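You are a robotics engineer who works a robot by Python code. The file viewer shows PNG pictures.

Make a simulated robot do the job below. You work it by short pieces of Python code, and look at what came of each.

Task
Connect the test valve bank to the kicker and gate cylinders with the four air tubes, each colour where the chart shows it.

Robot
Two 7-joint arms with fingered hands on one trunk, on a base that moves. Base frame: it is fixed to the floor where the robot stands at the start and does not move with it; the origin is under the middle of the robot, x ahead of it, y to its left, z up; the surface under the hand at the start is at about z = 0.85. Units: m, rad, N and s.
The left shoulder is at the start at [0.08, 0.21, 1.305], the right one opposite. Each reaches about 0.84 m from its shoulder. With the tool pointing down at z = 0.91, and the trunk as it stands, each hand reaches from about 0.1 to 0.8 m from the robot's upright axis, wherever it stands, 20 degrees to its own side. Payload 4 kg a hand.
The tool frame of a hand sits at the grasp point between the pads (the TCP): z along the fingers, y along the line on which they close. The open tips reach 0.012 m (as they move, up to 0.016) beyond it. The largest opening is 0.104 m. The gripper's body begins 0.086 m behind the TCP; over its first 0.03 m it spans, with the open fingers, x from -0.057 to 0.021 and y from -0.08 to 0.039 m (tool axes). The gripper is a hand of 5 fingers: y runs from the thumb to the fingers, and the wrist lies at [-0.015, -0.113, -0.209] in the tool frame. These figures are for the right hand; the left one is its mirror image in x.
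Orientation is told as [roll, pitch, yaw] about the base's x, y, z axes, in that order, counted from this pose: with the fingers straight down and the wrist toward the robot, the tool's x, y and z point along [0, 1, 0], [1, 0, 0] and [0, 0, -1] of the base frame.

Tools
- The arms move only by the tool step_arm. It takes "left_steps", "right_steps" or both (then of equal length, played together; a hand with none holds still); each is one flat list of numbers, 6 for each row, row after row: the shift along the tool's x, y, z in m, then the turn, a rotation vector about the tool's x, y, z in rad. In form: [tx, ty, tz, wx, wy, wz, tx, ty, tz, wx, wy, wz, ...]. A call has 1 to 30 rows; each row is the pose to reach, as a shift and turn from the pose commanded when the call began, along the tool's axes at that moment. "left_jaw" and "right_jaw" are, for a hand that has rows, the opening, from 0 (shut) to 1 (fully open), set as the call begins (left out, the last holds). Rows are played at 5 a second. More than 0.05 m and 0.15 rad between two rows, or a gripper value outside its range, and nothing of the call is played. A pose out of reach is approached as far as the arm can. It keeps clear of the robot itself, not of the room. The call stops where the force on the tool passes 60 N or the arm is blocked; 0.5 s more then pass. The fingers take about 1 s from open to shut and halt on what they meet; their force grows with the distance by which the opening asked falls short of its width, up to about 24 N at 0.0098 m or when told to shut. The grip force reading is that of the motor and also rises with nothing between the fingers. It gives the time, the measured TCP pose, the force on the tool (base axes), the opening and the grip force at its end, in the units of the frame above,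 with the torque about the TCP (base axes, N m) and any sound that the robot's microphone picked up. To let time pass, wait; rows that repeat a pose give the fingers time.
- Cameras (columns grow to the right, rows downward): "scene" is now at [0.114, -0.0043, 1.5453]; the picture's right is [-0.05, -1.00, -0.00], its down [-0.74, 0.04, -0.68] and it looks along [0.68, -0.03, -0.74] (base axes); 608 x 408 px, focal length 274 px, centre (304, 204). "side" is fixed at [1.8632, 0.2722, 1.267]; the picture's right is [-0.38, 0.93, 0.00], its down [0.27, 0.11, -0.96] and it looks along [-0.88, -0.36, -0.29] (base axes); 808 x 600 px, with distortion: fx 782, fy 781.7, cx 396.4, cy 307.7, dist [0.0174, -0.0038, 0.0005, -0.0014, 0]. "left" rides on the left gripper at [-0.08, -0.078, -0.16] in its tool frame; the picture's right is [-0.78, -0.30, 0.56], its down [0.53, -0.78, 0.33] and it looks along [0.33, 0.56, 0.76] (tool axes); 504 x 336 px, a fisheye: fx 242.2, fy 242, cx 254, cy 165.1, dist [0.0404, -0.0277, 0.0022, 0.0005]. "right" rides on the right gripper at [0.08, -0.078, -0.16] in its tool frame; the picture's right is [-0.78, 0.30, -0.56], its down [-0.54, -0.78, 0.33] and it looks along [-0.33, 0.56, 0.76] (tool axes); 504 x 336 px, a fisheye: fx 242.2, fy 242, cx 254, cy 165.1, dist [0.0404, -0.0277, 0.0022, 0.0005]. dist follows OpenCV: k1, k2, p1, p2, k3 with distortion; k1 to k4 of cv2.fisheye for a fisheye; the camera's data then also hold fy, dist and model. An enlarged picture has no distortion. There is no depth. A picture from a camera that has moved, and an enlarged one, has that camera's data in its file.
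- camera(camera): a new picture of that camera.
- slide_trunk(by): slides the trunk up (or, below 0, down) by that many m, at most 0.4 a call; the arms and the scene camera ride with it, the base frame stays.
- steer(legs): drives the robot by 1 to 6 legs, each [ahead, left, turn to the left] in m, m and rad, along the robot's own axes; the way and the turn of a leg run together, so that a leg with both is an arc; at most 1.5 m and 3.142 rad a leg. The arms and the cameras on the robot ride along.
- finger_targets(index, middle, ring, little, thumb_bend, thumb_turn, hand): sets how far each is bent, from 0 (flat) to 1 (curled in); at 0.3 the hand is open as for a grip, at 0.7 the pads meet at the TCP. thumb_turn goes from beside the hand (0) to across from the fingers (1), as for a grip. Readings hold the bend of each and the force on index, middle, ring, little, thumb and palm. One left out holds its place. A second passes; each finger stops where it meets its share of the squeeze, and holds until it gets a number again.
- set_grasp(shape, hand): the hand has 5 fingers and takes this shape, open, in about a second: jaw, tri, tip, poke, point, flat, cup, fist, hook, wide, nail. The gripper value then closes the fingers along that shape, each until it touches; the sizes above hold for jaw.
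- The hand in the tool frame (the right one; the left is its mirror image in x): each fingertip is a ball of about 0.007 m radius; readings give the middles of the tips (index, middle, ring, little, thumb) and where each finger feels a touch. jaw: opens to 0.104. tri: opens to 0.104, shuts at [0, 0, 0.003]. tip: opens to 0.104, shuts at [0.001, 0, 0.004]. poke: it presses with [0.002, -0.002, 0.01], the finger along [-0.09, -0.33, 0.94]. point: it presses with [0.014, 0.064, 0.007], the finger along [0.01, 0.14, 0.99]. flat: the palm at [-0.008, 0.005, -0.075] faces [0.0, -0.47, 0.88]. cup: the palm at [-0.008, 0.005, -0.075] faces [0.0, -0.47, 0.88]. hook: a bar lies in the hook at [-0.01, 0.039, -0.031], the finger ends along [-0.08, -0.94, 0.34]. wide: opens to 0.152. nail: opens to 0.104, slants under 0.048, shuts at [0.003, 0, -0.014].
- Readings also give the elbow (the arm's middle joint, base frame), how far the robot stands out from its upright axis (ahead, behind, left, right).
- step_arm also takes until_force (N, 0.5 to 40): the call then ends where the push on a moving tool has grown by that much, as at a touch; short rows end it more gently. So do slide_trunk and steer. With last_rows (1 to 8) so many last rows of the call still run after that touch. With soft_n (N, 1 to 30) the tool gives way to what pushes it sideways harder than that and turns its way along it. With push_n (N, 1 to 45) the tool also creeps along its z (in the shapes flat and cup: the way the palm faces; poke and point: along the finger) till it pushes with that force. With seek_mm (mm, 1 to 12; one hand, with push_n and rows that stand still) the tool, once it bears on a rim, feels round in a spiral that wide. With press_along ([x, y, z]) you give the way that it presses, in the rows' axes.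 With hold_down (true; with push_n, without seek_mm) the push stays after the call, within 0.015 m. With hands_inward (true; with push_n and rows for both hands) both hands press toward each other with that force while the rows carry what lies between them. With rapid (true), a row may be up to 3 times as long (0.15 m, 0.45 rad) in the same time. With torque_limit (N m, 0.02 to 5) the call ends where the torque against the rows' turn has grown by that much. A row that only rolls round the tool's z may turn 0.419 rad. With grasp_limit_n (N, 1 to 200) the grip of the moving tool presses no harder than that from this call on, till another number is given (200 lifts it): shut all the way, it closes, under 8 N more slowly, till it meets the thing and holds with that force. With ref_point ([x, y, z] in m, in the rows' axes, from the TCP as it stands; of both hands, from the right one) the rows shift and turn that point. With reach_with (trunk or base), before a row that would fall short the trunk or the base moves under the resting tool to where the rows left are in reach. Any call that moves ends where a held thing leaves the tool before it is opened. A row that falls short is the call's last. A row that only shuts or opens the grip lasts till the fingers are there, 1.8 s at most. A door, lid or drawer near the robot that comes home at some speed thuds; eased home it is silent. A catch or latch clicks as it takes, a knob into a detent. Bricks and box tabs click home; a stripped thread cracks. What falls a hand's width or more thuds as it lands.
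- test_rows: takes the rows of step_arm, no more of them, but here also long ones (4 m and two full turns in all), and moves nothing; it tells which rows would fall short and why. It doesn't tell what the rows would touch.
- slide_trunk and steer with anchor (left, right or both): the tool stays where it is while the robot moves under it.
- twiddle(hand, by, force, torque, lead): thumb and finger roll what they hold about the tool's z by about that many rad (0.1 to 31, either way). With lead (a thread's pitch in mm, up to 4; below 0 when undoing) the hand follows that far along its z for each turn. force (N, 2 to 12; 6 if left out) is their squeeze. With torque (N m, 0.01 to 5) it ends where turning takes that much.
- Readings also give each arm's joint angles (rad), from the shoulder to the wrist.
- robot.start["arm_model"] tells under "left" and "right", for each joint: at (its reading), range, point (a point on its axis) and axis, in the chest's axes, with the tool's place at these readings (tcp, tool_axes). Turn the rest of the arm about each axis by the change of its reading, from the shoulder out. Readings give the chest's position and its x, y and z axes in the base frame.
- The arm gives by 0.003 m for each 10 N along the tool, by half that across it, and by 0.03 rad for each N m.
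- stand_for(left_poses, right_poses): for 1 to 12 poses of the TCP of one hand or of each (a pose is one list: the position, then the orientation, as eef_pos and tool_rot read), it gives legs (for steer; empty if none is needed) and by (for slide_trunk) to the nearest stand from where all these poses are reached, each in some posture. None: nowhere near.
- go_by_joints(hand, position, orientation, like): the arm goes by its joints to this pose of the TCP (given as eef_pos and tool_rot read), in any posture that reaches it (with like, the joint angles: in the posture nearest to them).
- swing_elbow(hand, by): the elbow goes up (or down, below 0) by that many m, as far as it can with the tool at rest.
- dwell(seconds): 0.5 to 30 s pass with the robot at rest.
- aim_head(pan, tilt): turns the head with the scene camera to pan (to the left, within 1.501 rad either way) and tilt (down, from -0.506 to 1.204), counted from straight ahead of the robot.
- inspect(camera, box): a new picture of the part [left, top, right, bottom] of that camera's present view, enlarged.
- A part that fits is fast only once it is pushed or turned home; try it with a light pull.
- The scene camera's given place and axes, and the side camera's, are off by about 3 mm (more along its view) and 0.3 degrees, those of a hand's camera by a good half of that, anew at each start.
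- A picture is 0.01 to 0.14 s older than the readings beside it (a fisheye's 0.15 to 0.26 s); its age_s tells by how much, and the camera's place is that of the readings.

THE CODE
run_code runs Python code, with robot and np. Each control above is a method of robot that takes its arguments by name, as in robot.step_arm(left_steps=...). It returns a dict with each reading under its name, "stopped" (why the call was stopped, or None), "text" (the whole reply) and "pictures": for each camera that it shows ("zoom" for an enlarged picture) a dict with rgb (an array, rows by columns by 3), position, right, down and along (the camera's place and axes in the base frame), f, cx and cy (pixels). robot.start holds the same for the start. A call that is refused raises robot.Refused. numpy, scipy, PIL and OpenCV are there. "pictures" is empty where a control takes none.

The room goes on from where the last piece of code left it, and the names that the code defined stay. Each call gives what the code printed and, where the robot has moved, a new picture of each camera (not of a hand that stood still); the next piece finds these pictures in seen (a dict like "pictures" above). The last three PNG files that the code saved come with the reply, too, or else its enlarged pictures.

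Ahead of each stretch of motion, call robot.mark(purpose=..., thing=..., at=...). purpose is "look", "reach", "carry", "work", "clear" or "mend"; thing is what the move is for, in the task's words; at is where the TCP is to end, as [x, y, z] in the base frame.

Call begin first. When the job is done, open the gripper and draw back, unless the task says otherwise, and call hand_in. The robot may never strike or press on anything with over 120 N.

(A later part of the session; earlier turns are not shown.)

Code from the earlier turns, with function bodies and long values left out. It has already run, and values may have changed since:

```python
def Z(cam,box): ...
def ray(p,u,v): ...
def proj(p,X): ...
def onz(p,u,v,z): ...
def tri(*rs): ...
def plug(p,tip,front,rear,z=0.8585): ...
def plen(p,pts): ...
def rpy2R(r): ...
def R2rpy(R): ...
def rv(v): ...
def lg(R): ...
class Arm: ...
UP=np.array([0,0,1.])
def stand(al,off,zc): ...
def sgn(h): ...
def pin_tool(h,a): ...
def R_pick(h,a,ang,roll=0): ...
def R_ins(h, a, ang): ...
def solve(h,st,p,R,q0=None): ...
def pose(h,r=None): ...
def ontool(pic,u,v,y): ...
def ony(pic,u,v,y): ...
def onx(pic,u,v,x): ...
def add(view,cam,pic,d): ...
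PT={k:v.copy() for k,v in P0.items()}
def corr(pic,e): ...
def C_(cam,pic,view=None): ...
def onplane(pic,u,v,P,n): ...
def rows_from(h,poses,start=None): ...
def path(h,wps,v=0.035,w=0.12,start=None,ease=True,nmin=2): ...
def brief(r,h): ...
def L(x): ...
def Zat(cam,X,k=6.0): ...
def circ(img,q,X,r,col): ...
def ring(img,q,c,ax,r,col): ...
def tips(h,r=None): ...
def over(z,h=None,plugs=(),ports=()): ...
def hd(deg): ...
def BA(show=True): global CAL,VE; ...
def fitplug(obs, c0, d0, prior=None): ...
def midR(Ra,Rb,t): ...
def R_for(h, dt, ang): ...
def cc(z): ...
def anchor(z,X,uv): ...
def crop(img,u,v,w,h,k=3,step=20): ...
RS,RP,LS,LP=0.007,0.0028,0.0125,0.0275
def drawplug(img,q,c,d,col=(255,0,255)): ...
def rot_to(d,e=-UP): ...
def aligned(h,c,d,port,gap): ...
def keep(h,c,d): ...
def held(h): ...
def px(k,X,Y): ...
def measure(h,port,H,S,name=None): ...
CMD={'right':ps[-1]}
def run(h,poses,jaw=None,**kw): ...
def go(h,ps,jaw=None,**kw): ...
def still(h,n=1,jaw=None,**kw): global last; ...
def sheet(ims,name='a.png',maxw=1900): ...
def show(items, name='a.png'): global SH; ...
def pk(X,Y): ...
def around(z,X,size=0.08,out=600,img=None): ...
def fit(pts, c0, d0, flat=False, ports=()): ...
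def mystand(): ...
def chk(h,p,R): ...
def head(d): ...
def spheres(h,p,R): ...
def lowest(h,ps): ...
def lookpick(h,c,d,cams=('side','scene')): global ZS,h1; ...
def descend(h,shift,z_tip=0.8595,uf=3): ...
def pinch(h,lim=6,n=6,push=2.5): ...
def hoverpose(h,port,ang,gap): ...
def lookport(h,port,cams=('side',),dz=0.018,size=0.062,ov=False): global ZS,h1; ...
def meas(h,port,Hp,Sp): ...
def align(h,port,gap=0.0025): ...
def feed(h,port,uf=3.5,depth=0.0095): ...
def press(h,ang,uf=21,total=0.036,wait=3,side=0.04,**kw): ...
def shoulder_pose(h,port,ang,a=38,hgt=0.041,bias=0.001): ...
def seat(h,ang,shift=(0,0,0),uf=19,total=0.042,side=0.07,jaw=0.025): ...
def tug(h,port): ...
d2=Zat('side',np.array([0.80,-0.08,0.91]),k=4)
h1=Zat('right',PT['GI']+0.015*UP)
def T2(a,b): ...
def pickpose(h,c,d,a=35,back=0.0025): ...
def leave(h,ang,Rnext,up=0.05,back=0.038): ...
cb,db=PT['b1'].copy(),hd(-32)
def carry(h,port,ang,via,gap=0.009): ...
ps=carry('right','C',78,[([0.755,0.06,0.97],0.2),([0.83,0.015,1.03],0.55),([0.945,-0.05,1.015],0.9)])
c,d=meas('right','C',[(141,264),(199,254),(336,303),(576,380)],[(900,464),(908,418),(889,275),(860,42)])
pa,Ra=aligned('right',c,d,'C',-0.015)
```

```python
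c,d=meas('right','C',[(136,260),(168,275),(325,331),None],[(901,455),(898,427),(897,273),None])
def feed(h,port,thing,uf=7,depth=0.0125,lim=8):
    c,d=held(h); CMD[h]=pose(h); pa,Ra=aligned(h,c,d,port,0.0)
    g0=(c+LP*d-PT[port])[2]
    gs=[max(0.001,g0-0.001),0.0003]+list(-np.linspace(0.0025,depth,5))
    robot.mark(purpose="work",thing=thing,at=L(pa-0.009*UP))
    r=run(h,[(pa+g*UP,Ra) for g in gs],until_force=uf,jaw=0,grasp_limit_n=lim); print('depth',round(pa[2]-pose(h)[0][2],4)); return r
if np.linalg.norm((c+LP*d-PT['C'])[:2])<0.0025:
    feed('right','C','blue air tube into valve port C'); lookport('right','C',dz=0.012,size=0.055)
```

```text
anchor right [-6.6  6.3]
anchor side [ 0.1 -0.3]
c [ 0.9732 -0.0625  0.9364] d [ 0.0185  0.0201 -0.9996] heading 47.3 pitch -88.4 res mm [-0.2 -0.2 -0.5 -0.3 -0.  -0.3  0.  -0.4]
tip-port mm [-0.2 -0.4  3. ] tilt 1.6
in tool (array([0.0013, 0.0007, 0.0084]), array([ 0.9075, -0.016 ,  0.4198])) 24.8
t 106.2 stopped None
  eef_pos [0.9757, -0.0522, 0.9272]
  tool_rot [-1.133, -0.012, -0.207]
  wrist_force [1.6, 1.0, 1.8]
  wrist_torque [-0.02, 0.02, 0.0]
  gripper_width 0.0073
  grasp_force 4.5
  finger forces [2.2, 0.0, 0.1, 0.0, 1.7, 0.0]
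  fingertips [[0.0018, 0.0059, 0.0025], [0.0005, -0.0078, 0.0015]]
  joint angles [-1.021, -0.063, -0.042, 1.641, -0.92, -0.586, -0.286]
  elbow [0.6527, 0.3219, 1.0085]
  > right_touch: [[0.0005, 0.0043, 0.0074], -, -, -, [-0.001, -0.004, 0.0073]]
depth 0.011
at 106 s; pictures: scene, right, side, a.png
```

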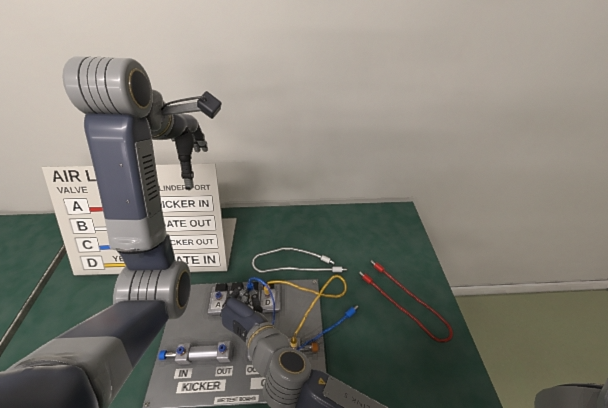

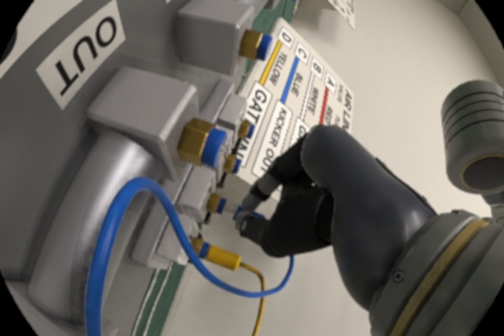

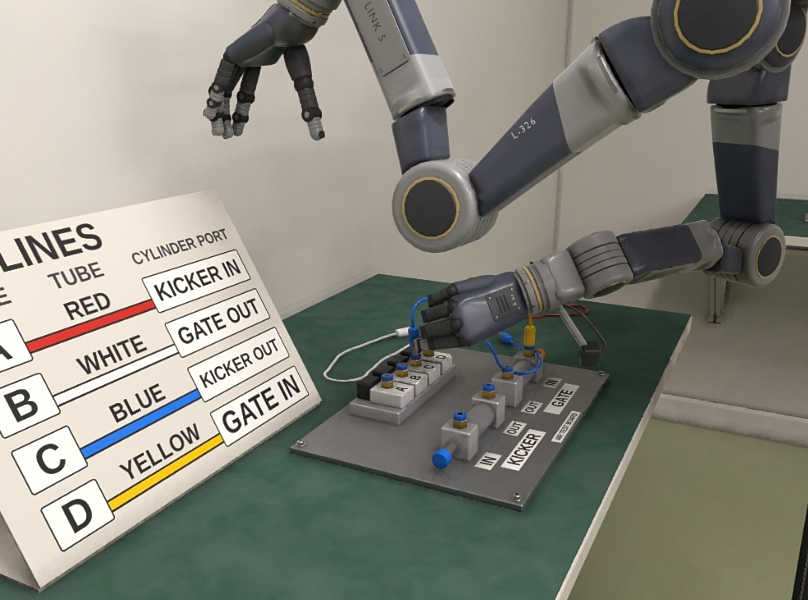

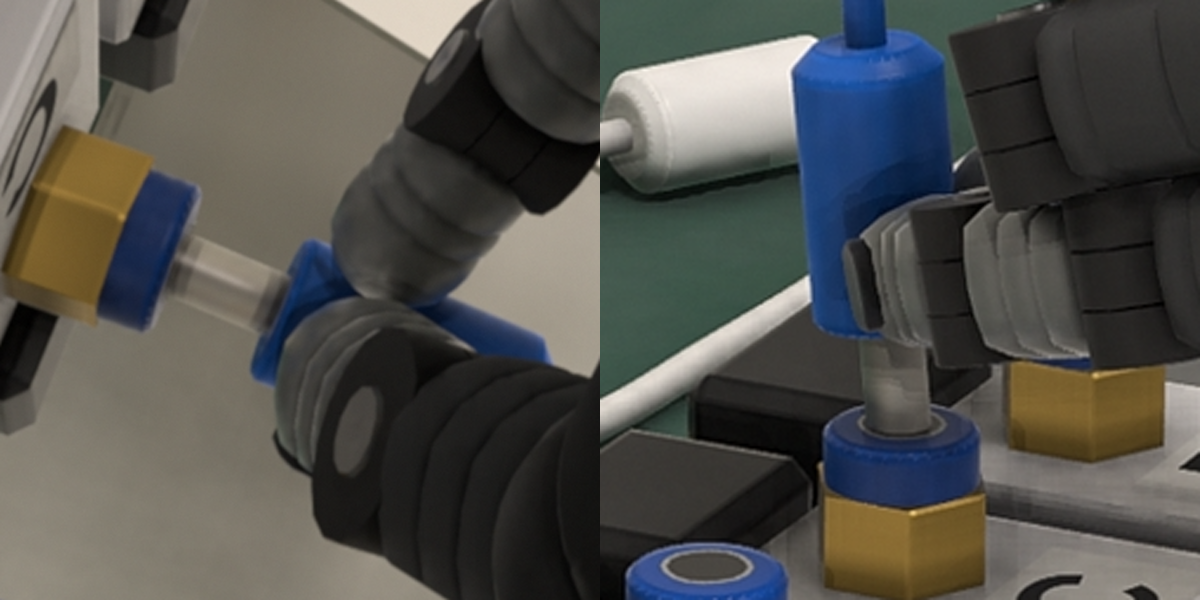

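```python
def toshoulder(h,port,ang,hgt=0.046,a=38):
    pm,Rm=pose(h); CMD[h]=(pm,Rm)
    pt,Rt=shoulder_pose(h,port,ang,a=a,hgt=hgt); b=hd(ang)
    ps=[(pm+0.0005*b,Rm)]
    for t in(0.25,0.55,0.85):
        q=pm*(1-t*t)+pt*t*t; q[2]=pm[2]*(1-t)+pt[2]*t; ps.append((q+0.001*b,midR(Rm,Rt,t)))
    ps.append((pt,Rt))
    return run(h,ps,jaw=0.18)
def lookshoulder(h,port):
    global h1,d2
    d2=Zat('side',PT[port]+0.03*UP); h1=Zat(h,PT[port]+0.03*UP,k=5)
    show([around(z,PT[port]+0.03*UP,0.075,img=over(z,h,[],[port])) for z in(h1,d2)]); T=tips(h); print('mid-port',(T[0]+T[1])/2-PT[port])
toshoulder('right','C',78); lookshoulder('right','C')
```

```text
t 108.3 stopped None
  eef_pos [0.973, -0.0598, 0.9545]
  tool_rot [-0.909, -0.001, -0.216]
  wrist_force [-0.4, -1.0, -0.3]
  wrist_torque [-0.02, 0.04, 0.0]
  gripper_width 0.02
  grasp_force 0.0
  finger forces [0.0, 0.0, 0.0, 0.0, 0.1, 0.1]
  fingertips [[-0.0001, 0.0169, 0.0037], [-0.0006, -0.0168, 0.0028]]
  joint angles [-0.969, 0.031, 0.014, 1.78, -0.389, -0.812, -0.698]
  elbow [0.6758, 0.3037, 1.0062]
mid-port [-0.0015 -0.001   0.0468]
at 108 s; pictures: scene, right, side, a.png
```

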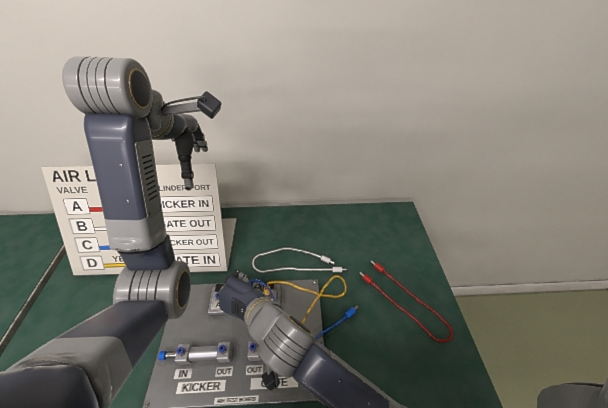

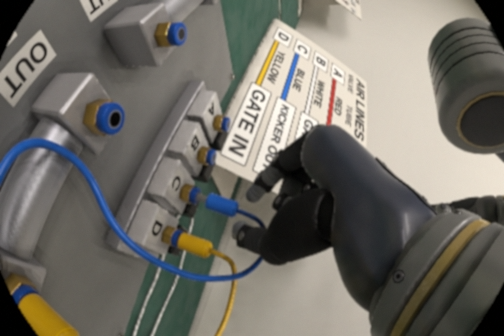

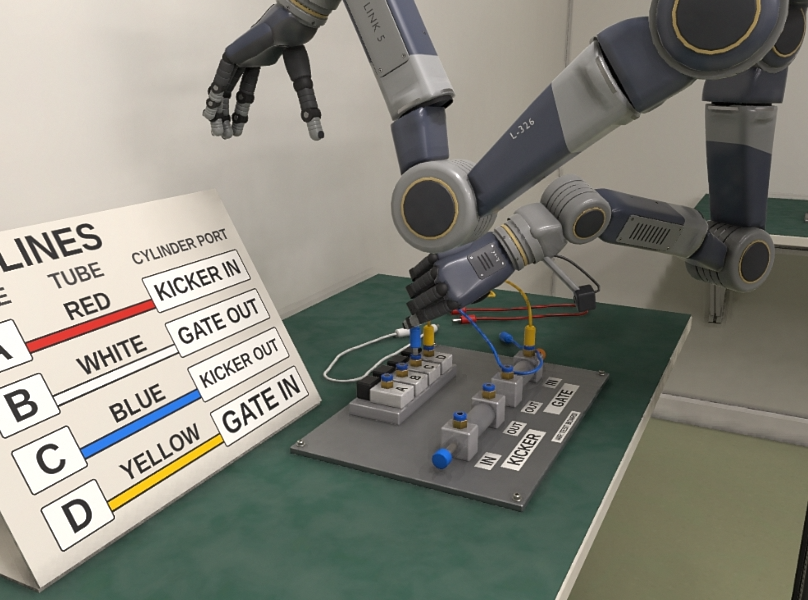

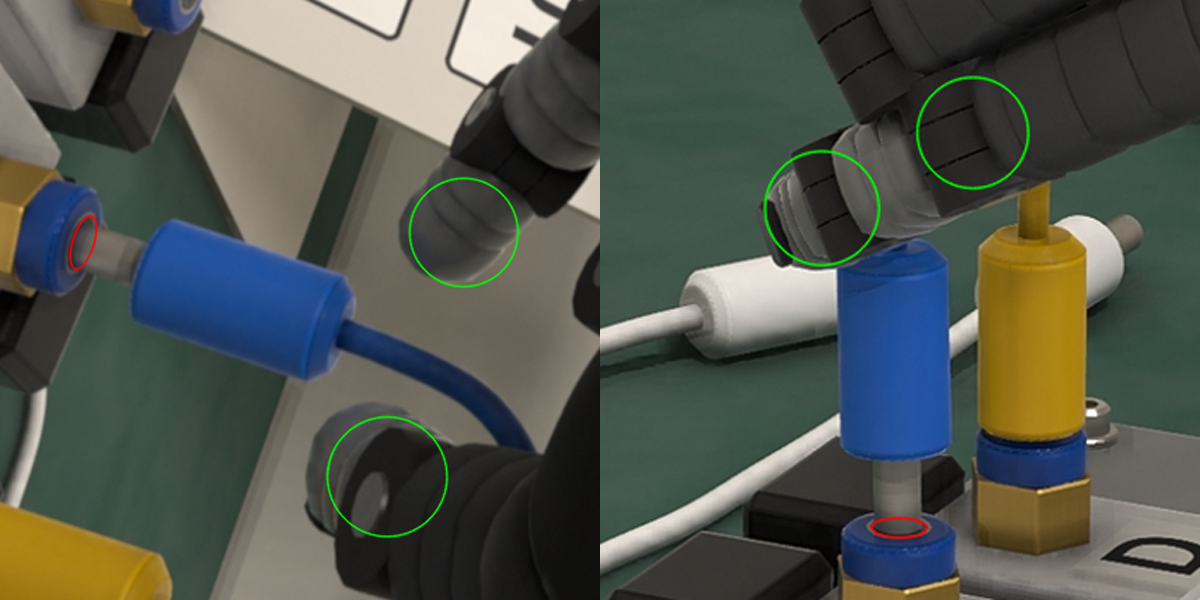

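```python
robot.mark(purpose="work",thing="blue air tube into valve port C",at=L(PT['C']+0.03*UP))
r=seat('right',78,shift=0.001*hd(168),total=0.045)
T=tips('right'); print(T[0]-PT['C'],T[1]-PT['C'])
if r.get('heard')=='snap':
    robot.mark(purpose="work",thing="light pull on the blue air tube",at=L(PT['C']+0.022*UP))
    tug('right','C')
lookport('right','C',dz=0.015,size=0.065)
```

```text
t 111.4 stopped stopped in row 13 (right hand): the force on the tool changed by as much as was asked; the commanded pose now lies on the row's line, as far along as the tool got
  eef_pos [0.9742, -0.0579, 0.9379]
  tool_rot [-0.921, -0.013, -0.206]
  wrist_force [1.8, -0.6, 4.4]
  wrist_torque [-0.06, -0.02, 0.02]
  gripper_width 0.0055
  grasp_force 4.7
  finger forces [5.5, 0.1, 0.1, 0.0, 2.3, 0.0]
  fingertips [[0.0004, 0.009, 0.0043], [-0.0023, -0.008, 0.0017]]
  joint angles [-0.963, 0.007, 0.005, 1.737, -0.422, -0.735, -0.656]
  elbow [0.671, 0.3097, 1.0029]
  > right_touch: [[0.0031, 0.0052, 0.0067], -, -, -, [0.0032, -0.0045, 0.0062]]
SOUND heard snap
went 0.0166
[ 0.0085 -0.0013  0.0292] [-0.0081  0.0026  0.0327]
t 112.5 stopped None
  eef_pos [0.9721, -0.0604, 0.9222]
  tool_rot [-0.908, 0.001, -0.212]
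  wrist_force [0.1, 0.6, 0.4]
  wrist_torque [-0.01, -0.01, 0.02]
  gripper_width 0.0193
  grasp_force 0.1
  finger forces [0.1, 0.0, 0.1, 0.1, 0.1, 0.0]
  fingertips [[-0.0002, 0.0169, 0.0041], [0.0005, -0.0166, 0.003]]
  joint angles [-0.96, 0.003, 0.007, 1.7, -0.433, -0.714, -0.639]
  elbow [0.6681, 0.311, 1.0047]
t 114.7 stopped None
  eef_pos [0.9734, -0.0595, 0.924]
  tool_rot [-0.905, 0.002, -0.212]
  wrist_force [1.3, -0.6, -6.2]
  wrist_torque [0.05, 0.0, 0.04]
  gripper_width 0.0113
  grasp_force 9.4
  finger forces [9.5, 0.1, 0.0, 0.0, 7.8, 0.0]
  fingertips [[0.0013, 0.0133, 0.0037], [0.0012, -0.0113, 0.0024]]
  joint angles [-0.958, 0.003, 0.007, 1.707, -0.422, -0.724, -0.648]
  elbow [0.6666, 0.313, 1.0059]
  > right_touch: [[0.0011, 0.0084, 0.0028], -, -, -, [0.0017, -0.0065, 0.0029]]
at 115 s; pictures: scene, right, side, a.png
```

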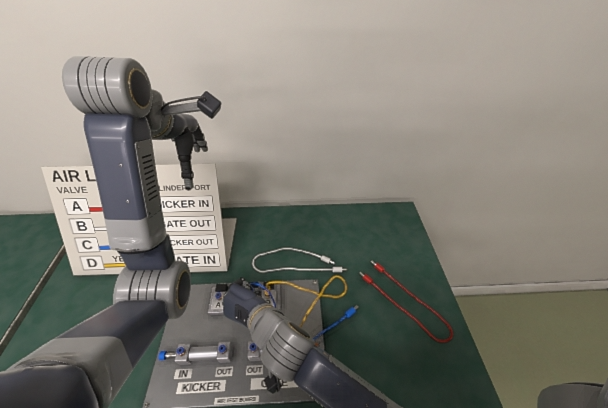

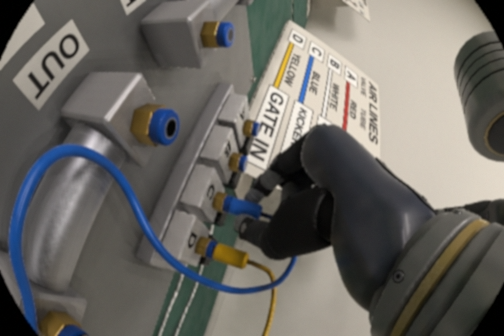

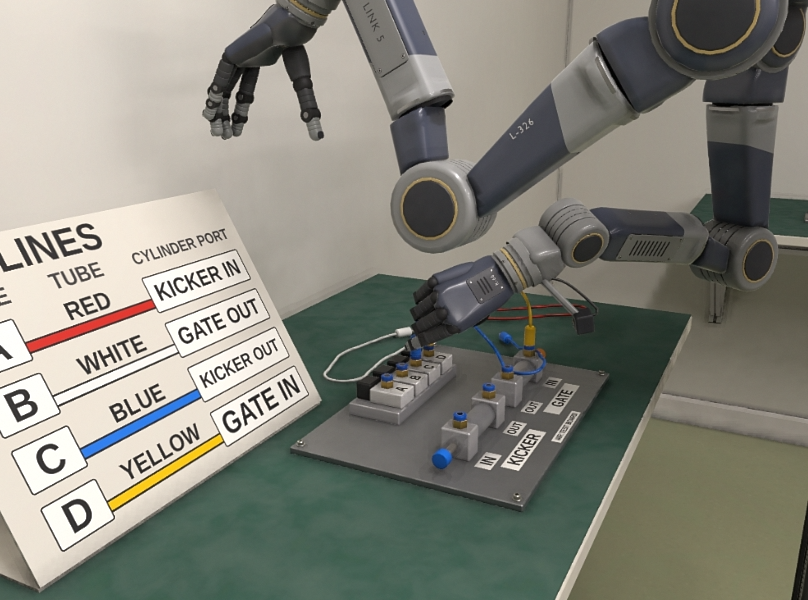

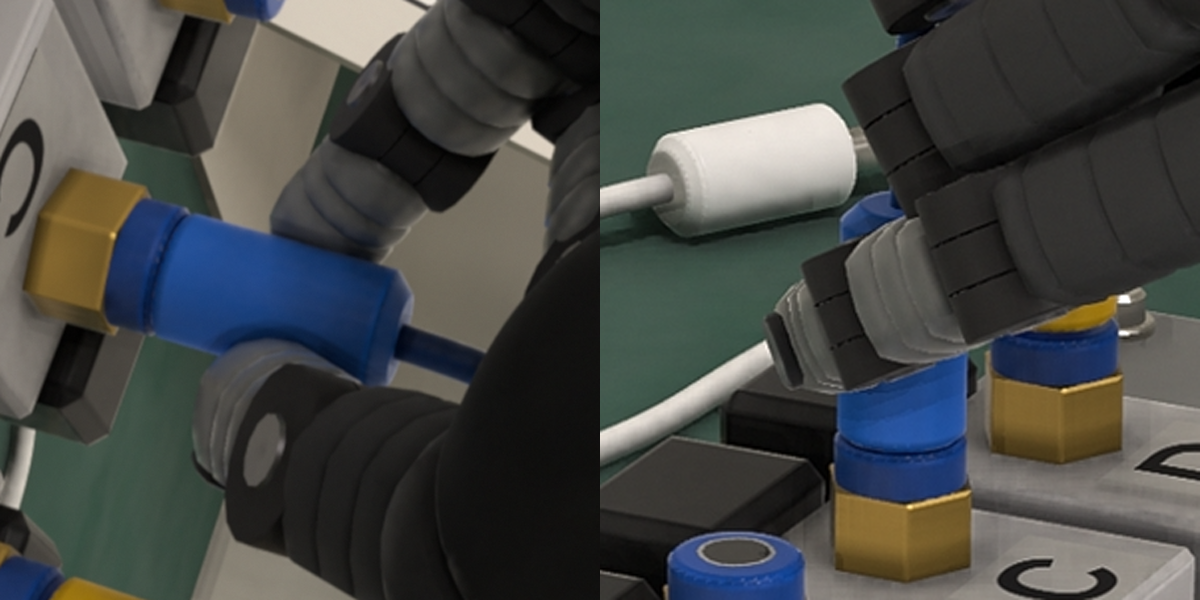

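```python
cr,dr=PT['r1'].copy(),hd(-55)
ppr,Rpr=pickpose('right',cr,dr)
p1=leave('right',78,Rpr,up=0.075,back=0.04)
robot.mark(purpose="clear",thing="blue air tube",at=L(p1[-1][0]))
go('right',p1,jaw=0.2)
d2=Zat('side',np.array([0.92,0.0,0.93]),k=3.5); s2=Zat('scene',np.array([0.76,0.0,0.87]),k=4)
sheet([d2,s2],'a.png')
```

```text
t 116.6 stopped None
  eef_pos [0.982, -0.021, 1.003]
  tool_rot [-0.822, -0.159, -0.398]
  wrist_force [-0.2, 0.1, -0.2]
  wrist_torque [-0.02, -0.01, -0.01]
  gripper_width 0.0206
  grasp_force 0.0
  finger forces [0.0, 0.1, 0.0, 0.0, 0.1, 0.0]
  fingertips [[0.0001, 0.0171, 0.0044], [0.0008, -0.0185, 0.0026]]
  joint angles [-1.035, 0.042, -0.101, 1.92, -0.623, -1.021, -0.29]
  elbow [0.6786, 0.3003, 1.0069]
at 117 s; pictures: scene, right, side, a.png
```

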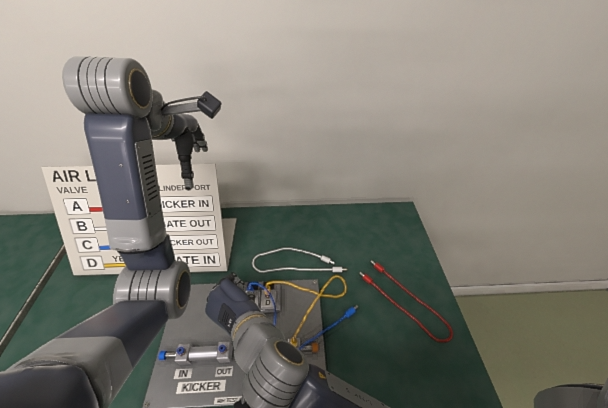

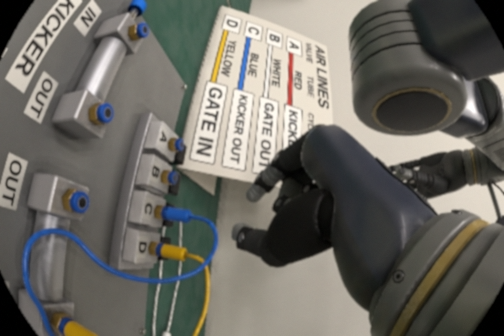

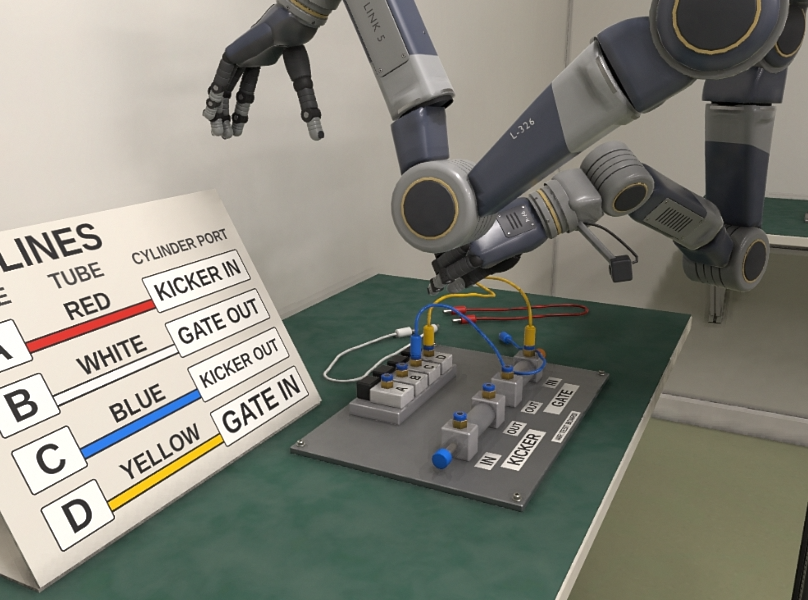

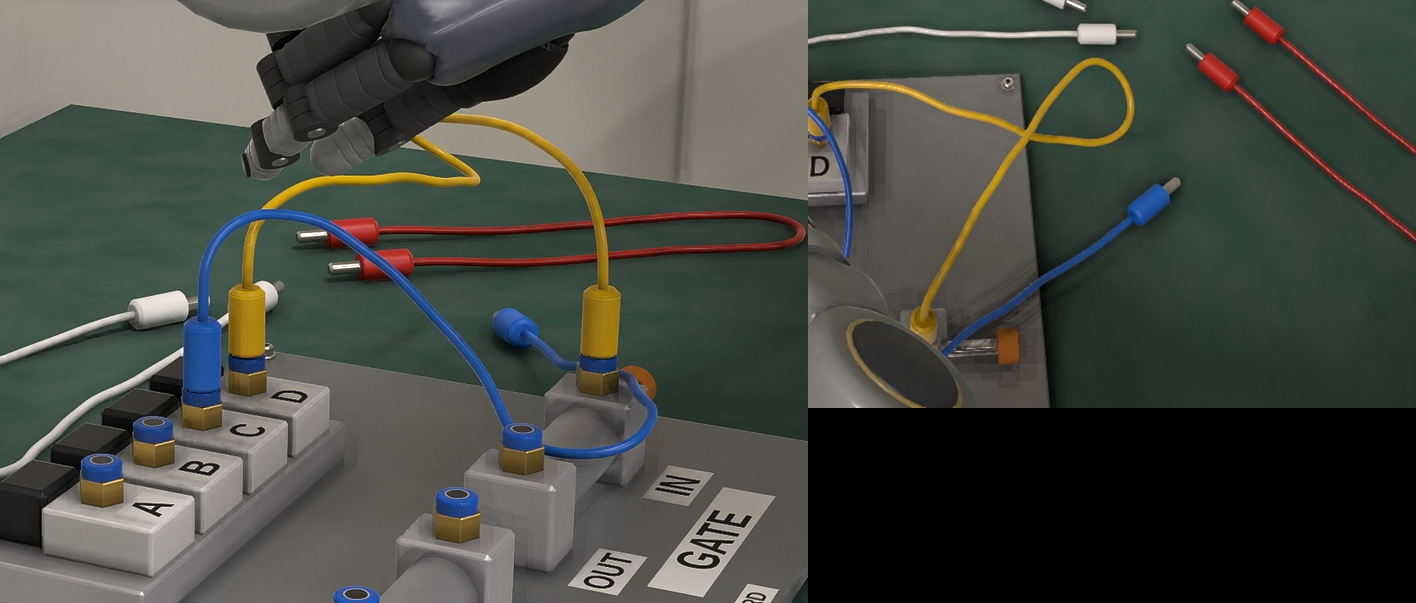

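```python
robot.mark(purpose="reach",thing="white air tube",at=[0.77,-0.161,0.863])
last=robot.set_grasp(shape="tip",hand="left")
CMD['left']=pose('left'); CMD['right']=pose('right')
cw,dw=np.array([0.768,-0.1615,0.857]),hd(145.5)
pp,Rp=pickpose('left',cw,dw,back=0.0015)
Rl=CMD['left'][1]; Rr=CMD['right'][1]
pl=path('left',[(np.array([0.92,-0.2,1.125]),midR(Rl,Rp,0.3)),(np.array([0.795,-0.175,0.975]),midR(Rl,Rp,0.85)),(pp+0.028*UP,Rp)],v=0.033)
park=np.array([0.56,-0.115,1.0])
pr=path('right',[(np.array([0.87,-0.03,1.04]),midR(Rr,Rpr,0.35)),(np.array([0.70,-0.08,1.04]),midR(Rr,Rpr,0.75)),(park,Rpr)],v=0.035,w=0.135)
print(len(pl),len(pr))
n=max(len(pr),len(pl)+6)
pl2=[CMD['left']]*(n-len(pl))+pl; pr2=pr+[pr[-1]]*(n-len(pr))
lowest('left',pl2); lowest('right',pr2)
print('min gap',min(np.linalg.norm(a_[0]-b_[0])-a_[1]-b_[1] for x,y in zip(pl2,pr2) for a_ in list(spheres('left',*x).values())+[(x[0],0.03)] for b_ in list(spheres('right',*y).values())+[(y[0],0.03)]))
print(robot.test_rows(left_steps=rows_from('left',pl2,CMD['left']),right_steps=rows_from('right',pr2,CMD['right']))['text'])
```

```text
15 20
lowest {'cam': [0.843, -0.111, 1.05], 'litpip': [0.813, -0.22, 0.891], 'ringpip': [0.795, -0.214, 0.891], 'side': [0.841, -0.212, 0.922], 'thumb': [0.821, -0.15, 0.927], 'wr': [0.881, -0.167, 0.955], 'wrist': [0.944, -0.146, 1.003]}
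lowest {'cam': [0.967, 0.184, 1.019], 'litpip': [0.504, -0.074, 1.0], 'ringpip': [0.51, -0.092, 1.0], 'side': [0.512, -0.046, 1.031], 'thumb': [0.953, 0.044, 1.02], 'wr': [0.941, 0.094, 1.06], 'wrist': [0.907, 0.165, 1.089]}
min gap 0.10151280251809153
every row is in reach
left fingertips at the last pose, as now bent (base frame): [[0.737, -0.211, 0.89], [0.801, -0.18, 0.924], [0.816, -0.186, 0.92], [0.827, -0.192, 0.919], [0.804, -0.114, 0.89]]
right fingertips at the last pose, as now bent (base frame): [[0.547, -0.128, 0.996], [0.543, -0.086, 1.033], [0.535, -0.07, 1.03], [0.528, -0.058, 1.03], [0.575, -0.107, 0.997]]
at 118 s; pictures: scene, left, side
```

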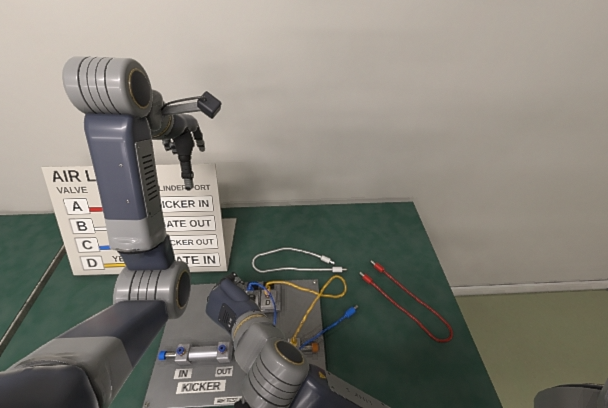

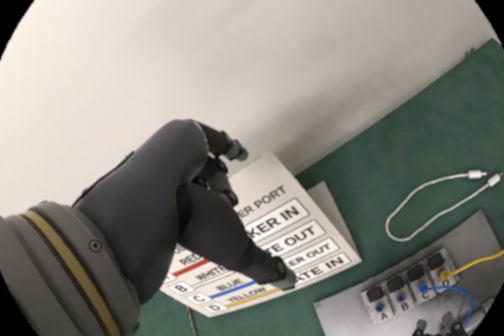

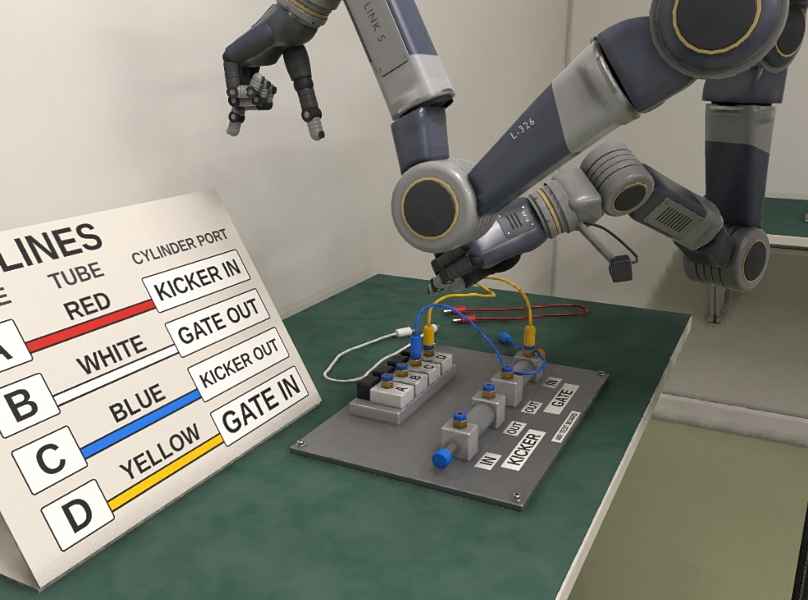

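```python
def both(pl,pr,lj=None,rj=None):
    global last
    n=max(len(pl),len(pr)); pl=pl+[pl[-1]]*(n-len(pl)); pr=pr+[pr[-1]]*(n-len(pr))
    kw=dict(left_steps=rows_from('left',pl,CMD['left']),right_steps=rows_from('right',pr,CMD['right']))
    t=robot.test_rows(**kw)['text']
    if not t.startswith('every row'): print('NOT RUN',t); return None
    if lj is not None: kw['left_jaw']=lj
    if rj is not None: kw['right_jaw']=rj
    last=robot.step_arm(**kw); brief(last,'left'); brief(last,'right')
    CMD['left'],CMD['right']=(pose('left'),pose('right')) if last['stopped'] else (pl[-1],pr[-1])
    if last.get('heard'): print('HEARD',last['heard'])
    return last
both(pl2,pr2,lj=0.22,rj=0.25)
lookpick('left',cw,dw)
```

```text
t 125.1 stopped None
  eef_pos [0.7697, -0.1647, 0.8935]
  tool_rot [-0.607, -0.001, -2.172]
  wrist_force [-0.3, -0.9, 0.4]
  wrist_torque [0.04, 0.02, 0.02]
  gripper_width 0.02
  grasp_force 0.0
  finger forces [0.0, 0.0, 0.0, 0.0, 0.0, 0.0]
  fingertips [[-0.0001, 0.0185, 0.0041], [-0.0001, -0.0198, 0.0024]]
  joint angles [-0.312, 0.529, 0.042, 1.045, 0.709, -1.073, -0.223]
  elbow [1.0509, 0.1397, 1.0367]
t 125.1 stopped None
  eef_pos [0.5595, -0.1164, 0.9996]
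  tool_rot [0.616, -0.002, -2.527]
  wrist_force [-0.1, -0.6, 0.1]
  wrist_torque [0.02, -0.02, 0.01]
  gripper_width 0.0261
  grasp_force 0.1
  finger forces [0.0, 0.0, 0.0, 0.1, 0.0, 0.1]
  fingertips [[-0.0004, 0.0195, 0.0037], [0.0001, -0.0214, 0.0029]]
  joint angles [-0.208, 0.098, 0.579, 1.977, 0.086, -1.208, 0.693]
  elbow [0.6983, 0.2865, 1.0049]
[array([ 0.7572, -0.1786,  0.8902]), array([ 0.7797, -0.1476,  0.8916])]
at 125 s; pictures: scene, right, left, side, a.png
```

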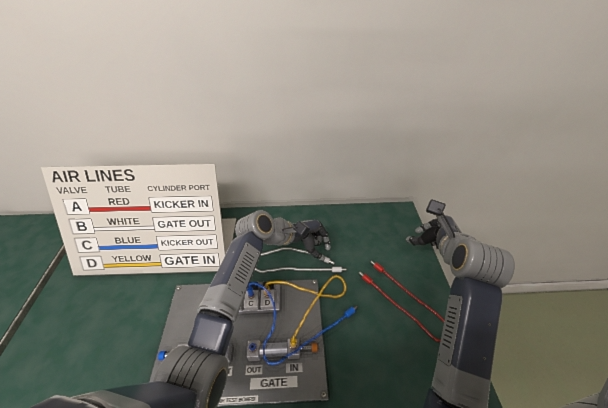

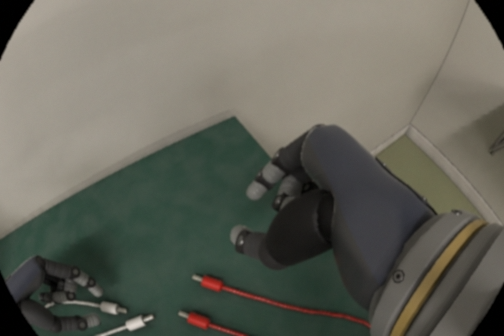

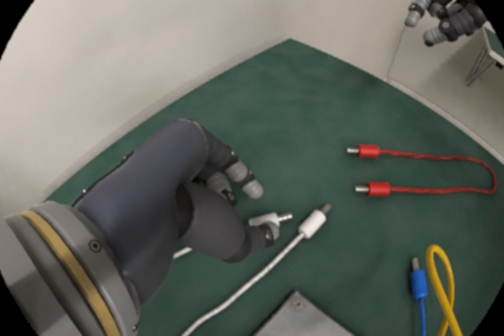

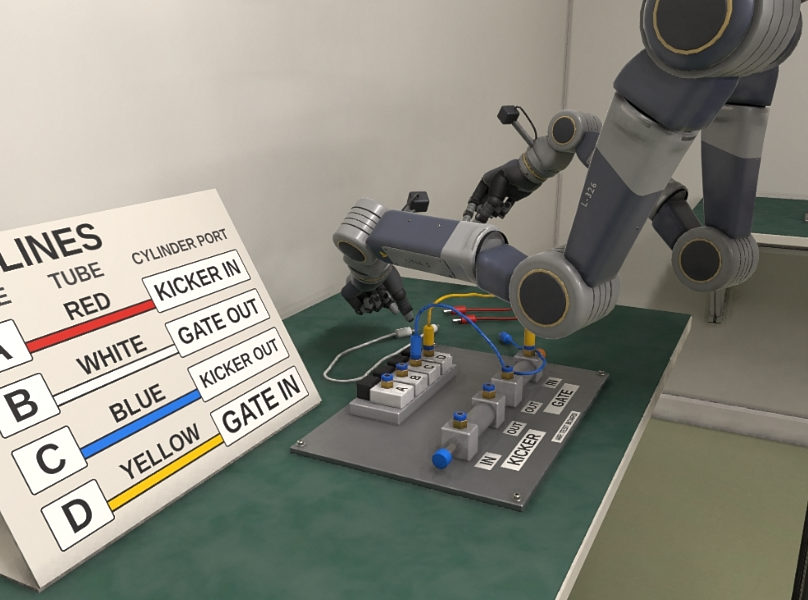

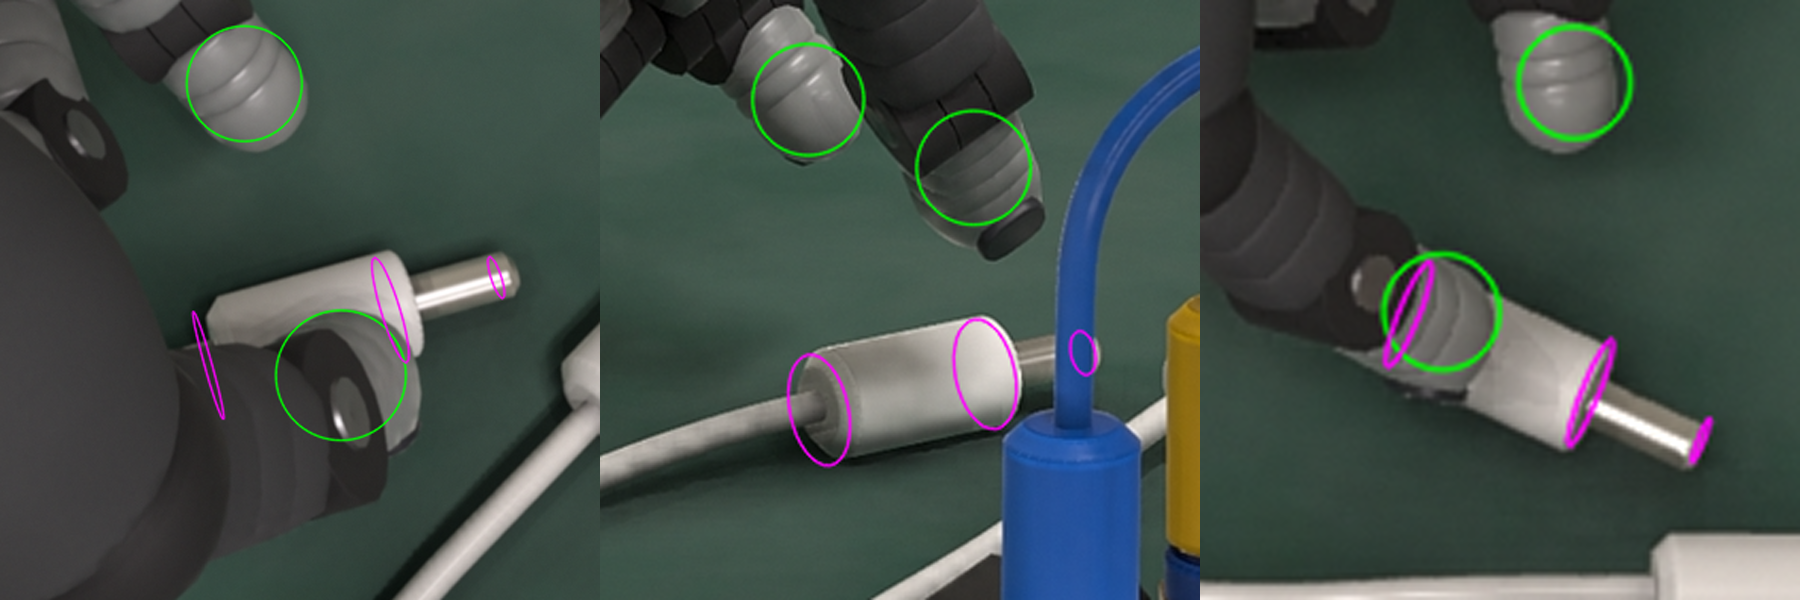

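```python
descend('left',0.0007*hd(55.5)+0.0012*dw)
pinch('left',lim=5,n=4)
lookpick('left',cw,dw,cams=('scene',))
```

```text
t 127.5 stopped stopped in row 10 (left hand): the force on the tool changed by as much as was asked; the commanded pose now lies on the row's line, as far along as the tool got
  eef_pos [0.7691, -0.1627, 0.8625]
  tool_rot [-0.607, -0.001, -2.172]
  wrist_force [0.4, -0.5, 0.6]
  wrist_torque [0.02, 0.0, -0.04]
  gripper_width 0.02
  grasp_force 0.1
  finger forces [0.0, 0.0, 0.0, 0.0, 0.9, 0.0]
  fingertips [[-0.0001, 0.0185, 0.0041], [-0.0001, -0.0198, 0.0024]]
  joint angles [-0.316, 0.522, 0.047, 0.958, 0.744, -1.004, -0.297]
  elbow [1.0494, 0.1409, 1.0381]
  > left_touch: [-, -, -, -, [0.0062, -0.0214, 0.0124]]
t 129.5 stopped None
  eef_pos [0.7687, -0.1625, 0.8621]
  tool_rot [-0.607, -0.003, -2.172]
  wrist_force [-0.7, -1.5, 3.2]
  wrist_torque [0.06, 0.01, -0.01]
  gripper_width 0.0073
  grasp_force 4.7
  finger forces [6.0, 0.1, 0.1, 0.0, 5.3, 0.0]
  fingertips [[-0.0008, 0.0094, 0.004], [-0.0005, -0.0141, 0.0028]]
  joint angles [-0.318, 0.52, 0.047, 0.958, 0.745, -1.0, -0.298]
  elbow [1.0516, 0.1395, 1.0344]
  > left_touch: [[-0.0006, 0.005, 0.0044], -, -, -, [0.0009, -0.0084, 0.0047]]
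[array([ 0.761 , -0.1686,  0.8593]), array([ 0.775 , -0.1497,  0.86  ])]
[array([ 0.761 , -0.1686,  0.8593]), array([ 0.775 , -0.1497,  0.86  ])]
at 130 s; pictures: scene, left, side, a.png
```

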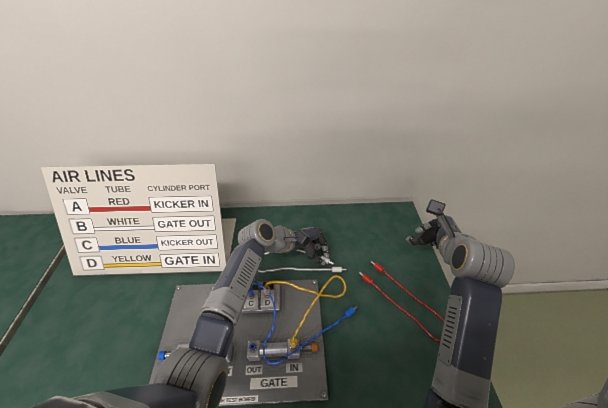

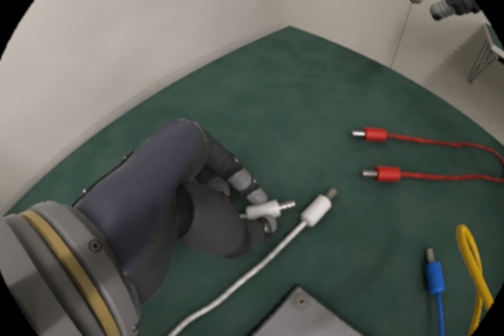

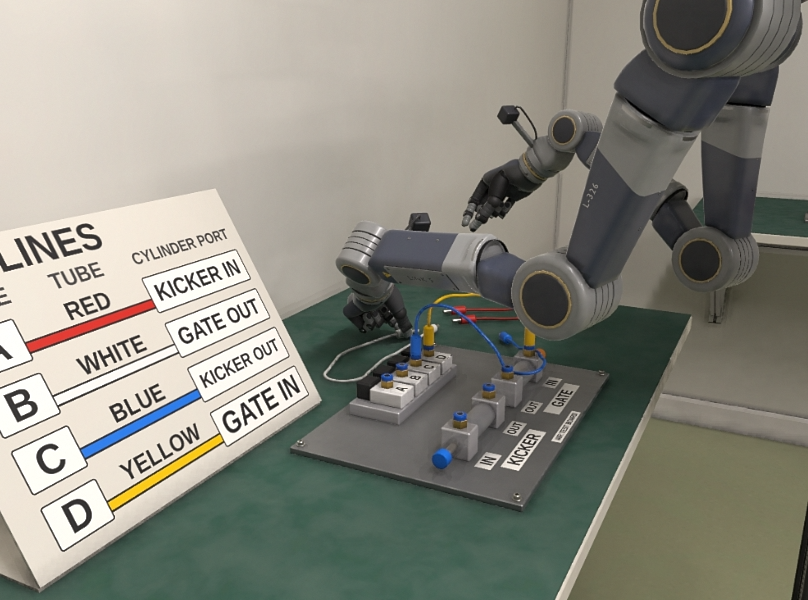

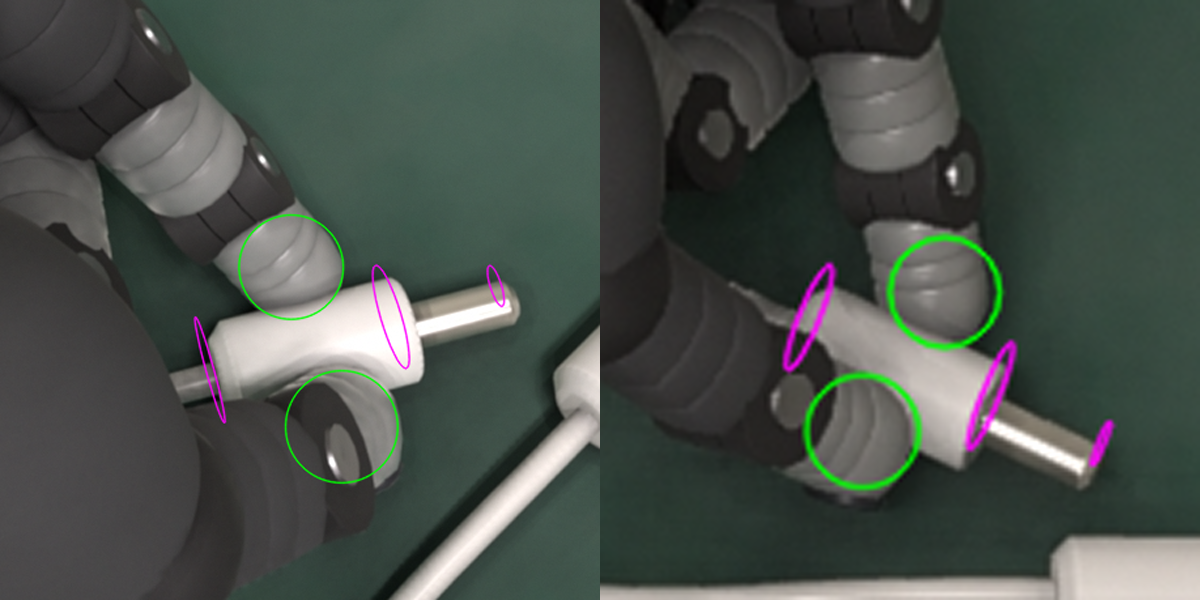

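```python
c,d=fit([(LP,512,303),(0,317,347),(LP,1088,467),(0,898,378)],cw,dw,flat=True); keep('left',c,d)
ps=carry('left','B',86,[([0.80,-0.185,0.955],0.15),([0.92,-0.165,1.0],0.55),([1.005,-0.09,0.995],0.9)])
robot.mark(purpose="carry",thing="white air tube",at=L(ps[-1][0]))
if go('left',ps,jaw=0,grasp_limit_n=3.5): lookport('left','B')
```

```text
c [ 0.7684 -0.1592  0.8572] d [-0.7913  0.6114  0.0045] heading 142.3 pitch 0.3 res mm [ 0.1  0.4 -0.6  1.   1.1  0.1  0.1 -0.8]
in tool (array([ 0.001 , -0.0026,  0.0052]), array([-0.8227, -0.0566,  0.5656])) 34.5
19
lowest {'cam': [1.111, 0.124, 0.937], 'litpip': [0.994, -0.049, 1.003], 'ringpip': [0.987, -0.049, 0.985], 'side': [1.02, -0.009, 1.008], 'thumb': [1.057, -0.007, 0.955], 'wr': [1.084, 0.042, 0.991], 'wrist': [1.143, 0.095, 1.019]}
t 133.8 stopped None
  eef_pos [1.0136, -0.0592, 0.9443]
  tool_rot [0.964, -0.06, 3.069]
  wrist_force [0.1, -0.2, -0.2]
  wrist_torque [-0.01, -0.01, 0.04]
  gripper_width 0.0088
  grasp_force 2.5
  finger forces [3.4, 0.1, 0.1, 0.0, 3.1, 0.1]
  fingertips [[-0.0011, 0.0095, 0.0034], [-0.0005, -0.0141, 0.0028]]
  joint angles [0.197, -0.375, 0.105, 2.0, 1.096, -1.122, -2.405]
  elbow [1.0856, 0.3883, 1.0346]
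  > left_touch: [[-0.0002, 0.005, 0.0058], -, -, -, [0.0016, -0.0075, 0.0051]]
at 134 s; pictures: scene, left, side, a.png
```

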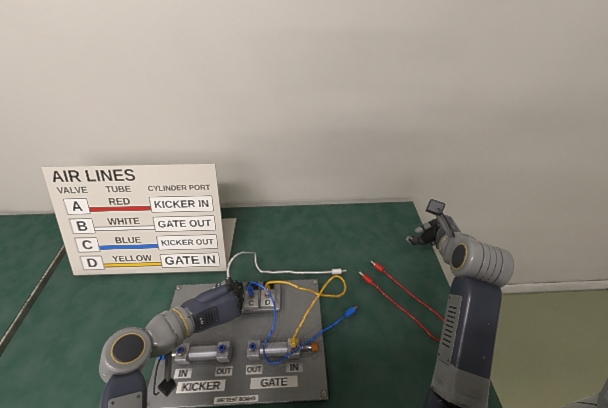

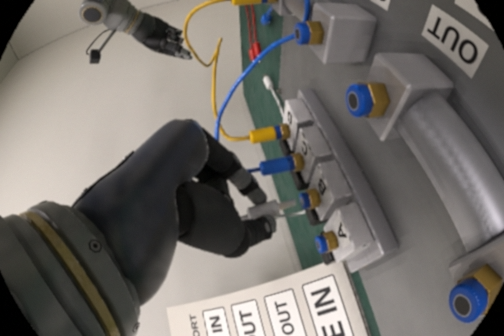

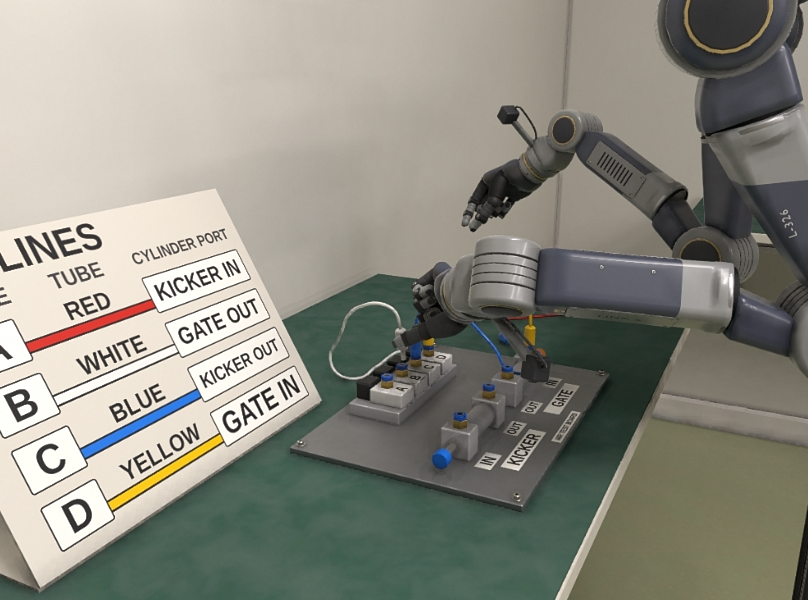

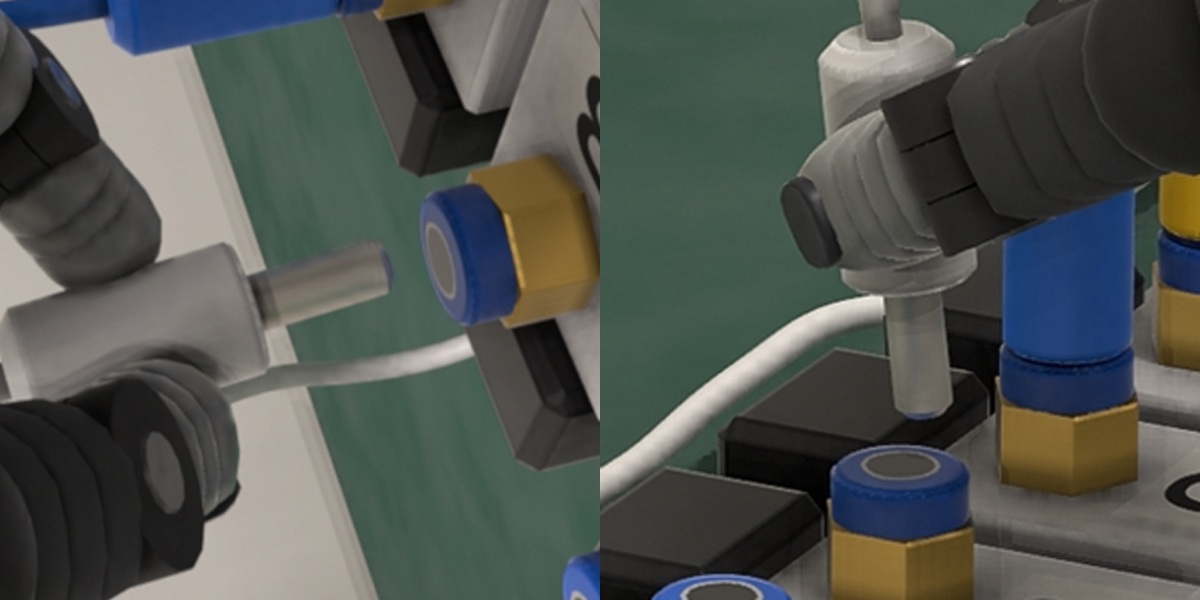

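```python
c,d=meas('left','B',[(439,260),(388,267),(250,305),(5,375)],[(900,464),(923,411),(909,272),(884,36)])
pa,Ra=aligned('left',c,d,'B',-0.008); lowest('left',[(pa,Ra)])
if align('left','B'): lookport('left','B',dz=0.015,size=0.055)
```

```text
anchor left [-18.6  -1.6]
anchor side [-0.1 -0.8]
c [ 1.0145 -0.0651  0.9399] d [ 0.0184  0.1195 -0.9927] heading 81.3 pitch -83.1 res mm [-0.2  0.1 -0.5  0.2  0.4 -0.2  0.1  0.   0.   0.1 -0.   0.3]
tip-port mm [1.1 3.1 6.7] tilt 6.9
in tool (array([-0.0003, -0.0016,  0.0072]), array([-0.8822, -0.0691,  0.4657])) 27.8
lowest {'cam': [1.113, 0.126, 0.898], 'litpip': [0.997, -0.04, 0.986], 'ringpip': [0.99, -0.041, 0.968], 'side': [1.023, 0.002, 0.986], 'thumb': [1.059, -0.002, 0.932], 'wr': [1.088, 0.053, 0.961], 'wrist': [1.147, 0.109, 0.982]}
t 135.8 stopped None
  eef_pos [1.0118, -0.0586, 0.9393]
  tool_rot [1.083, -0.067, 3.066]
  wrist_force [0.0, -0.7, 0.0]
  wrist_torque [0.0, 0.01, 0.01]
  gripper_width 0.0072
  grasp_force 3.4
  finger forces [3.6, 0.1, 0.1, 0.0, 3.1, 0.0]
  fingertips [[-0.0006, 0.01, 0.0046], [-0.0002, -0.0138, 0.0034]]
  joint angles [0.209, -0.433, 0.098, 1.943, 1.251, -1.028, -2.642]
  elbow [1.0808, 0.4009, 1.0413]
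  > left_touch: [[-0.0002, 0.0052, 0.0059], -, -, -, [0.0008, -0.0069, 0.0051]]
at 136 s; pictures: scene, left, side, a.png
```

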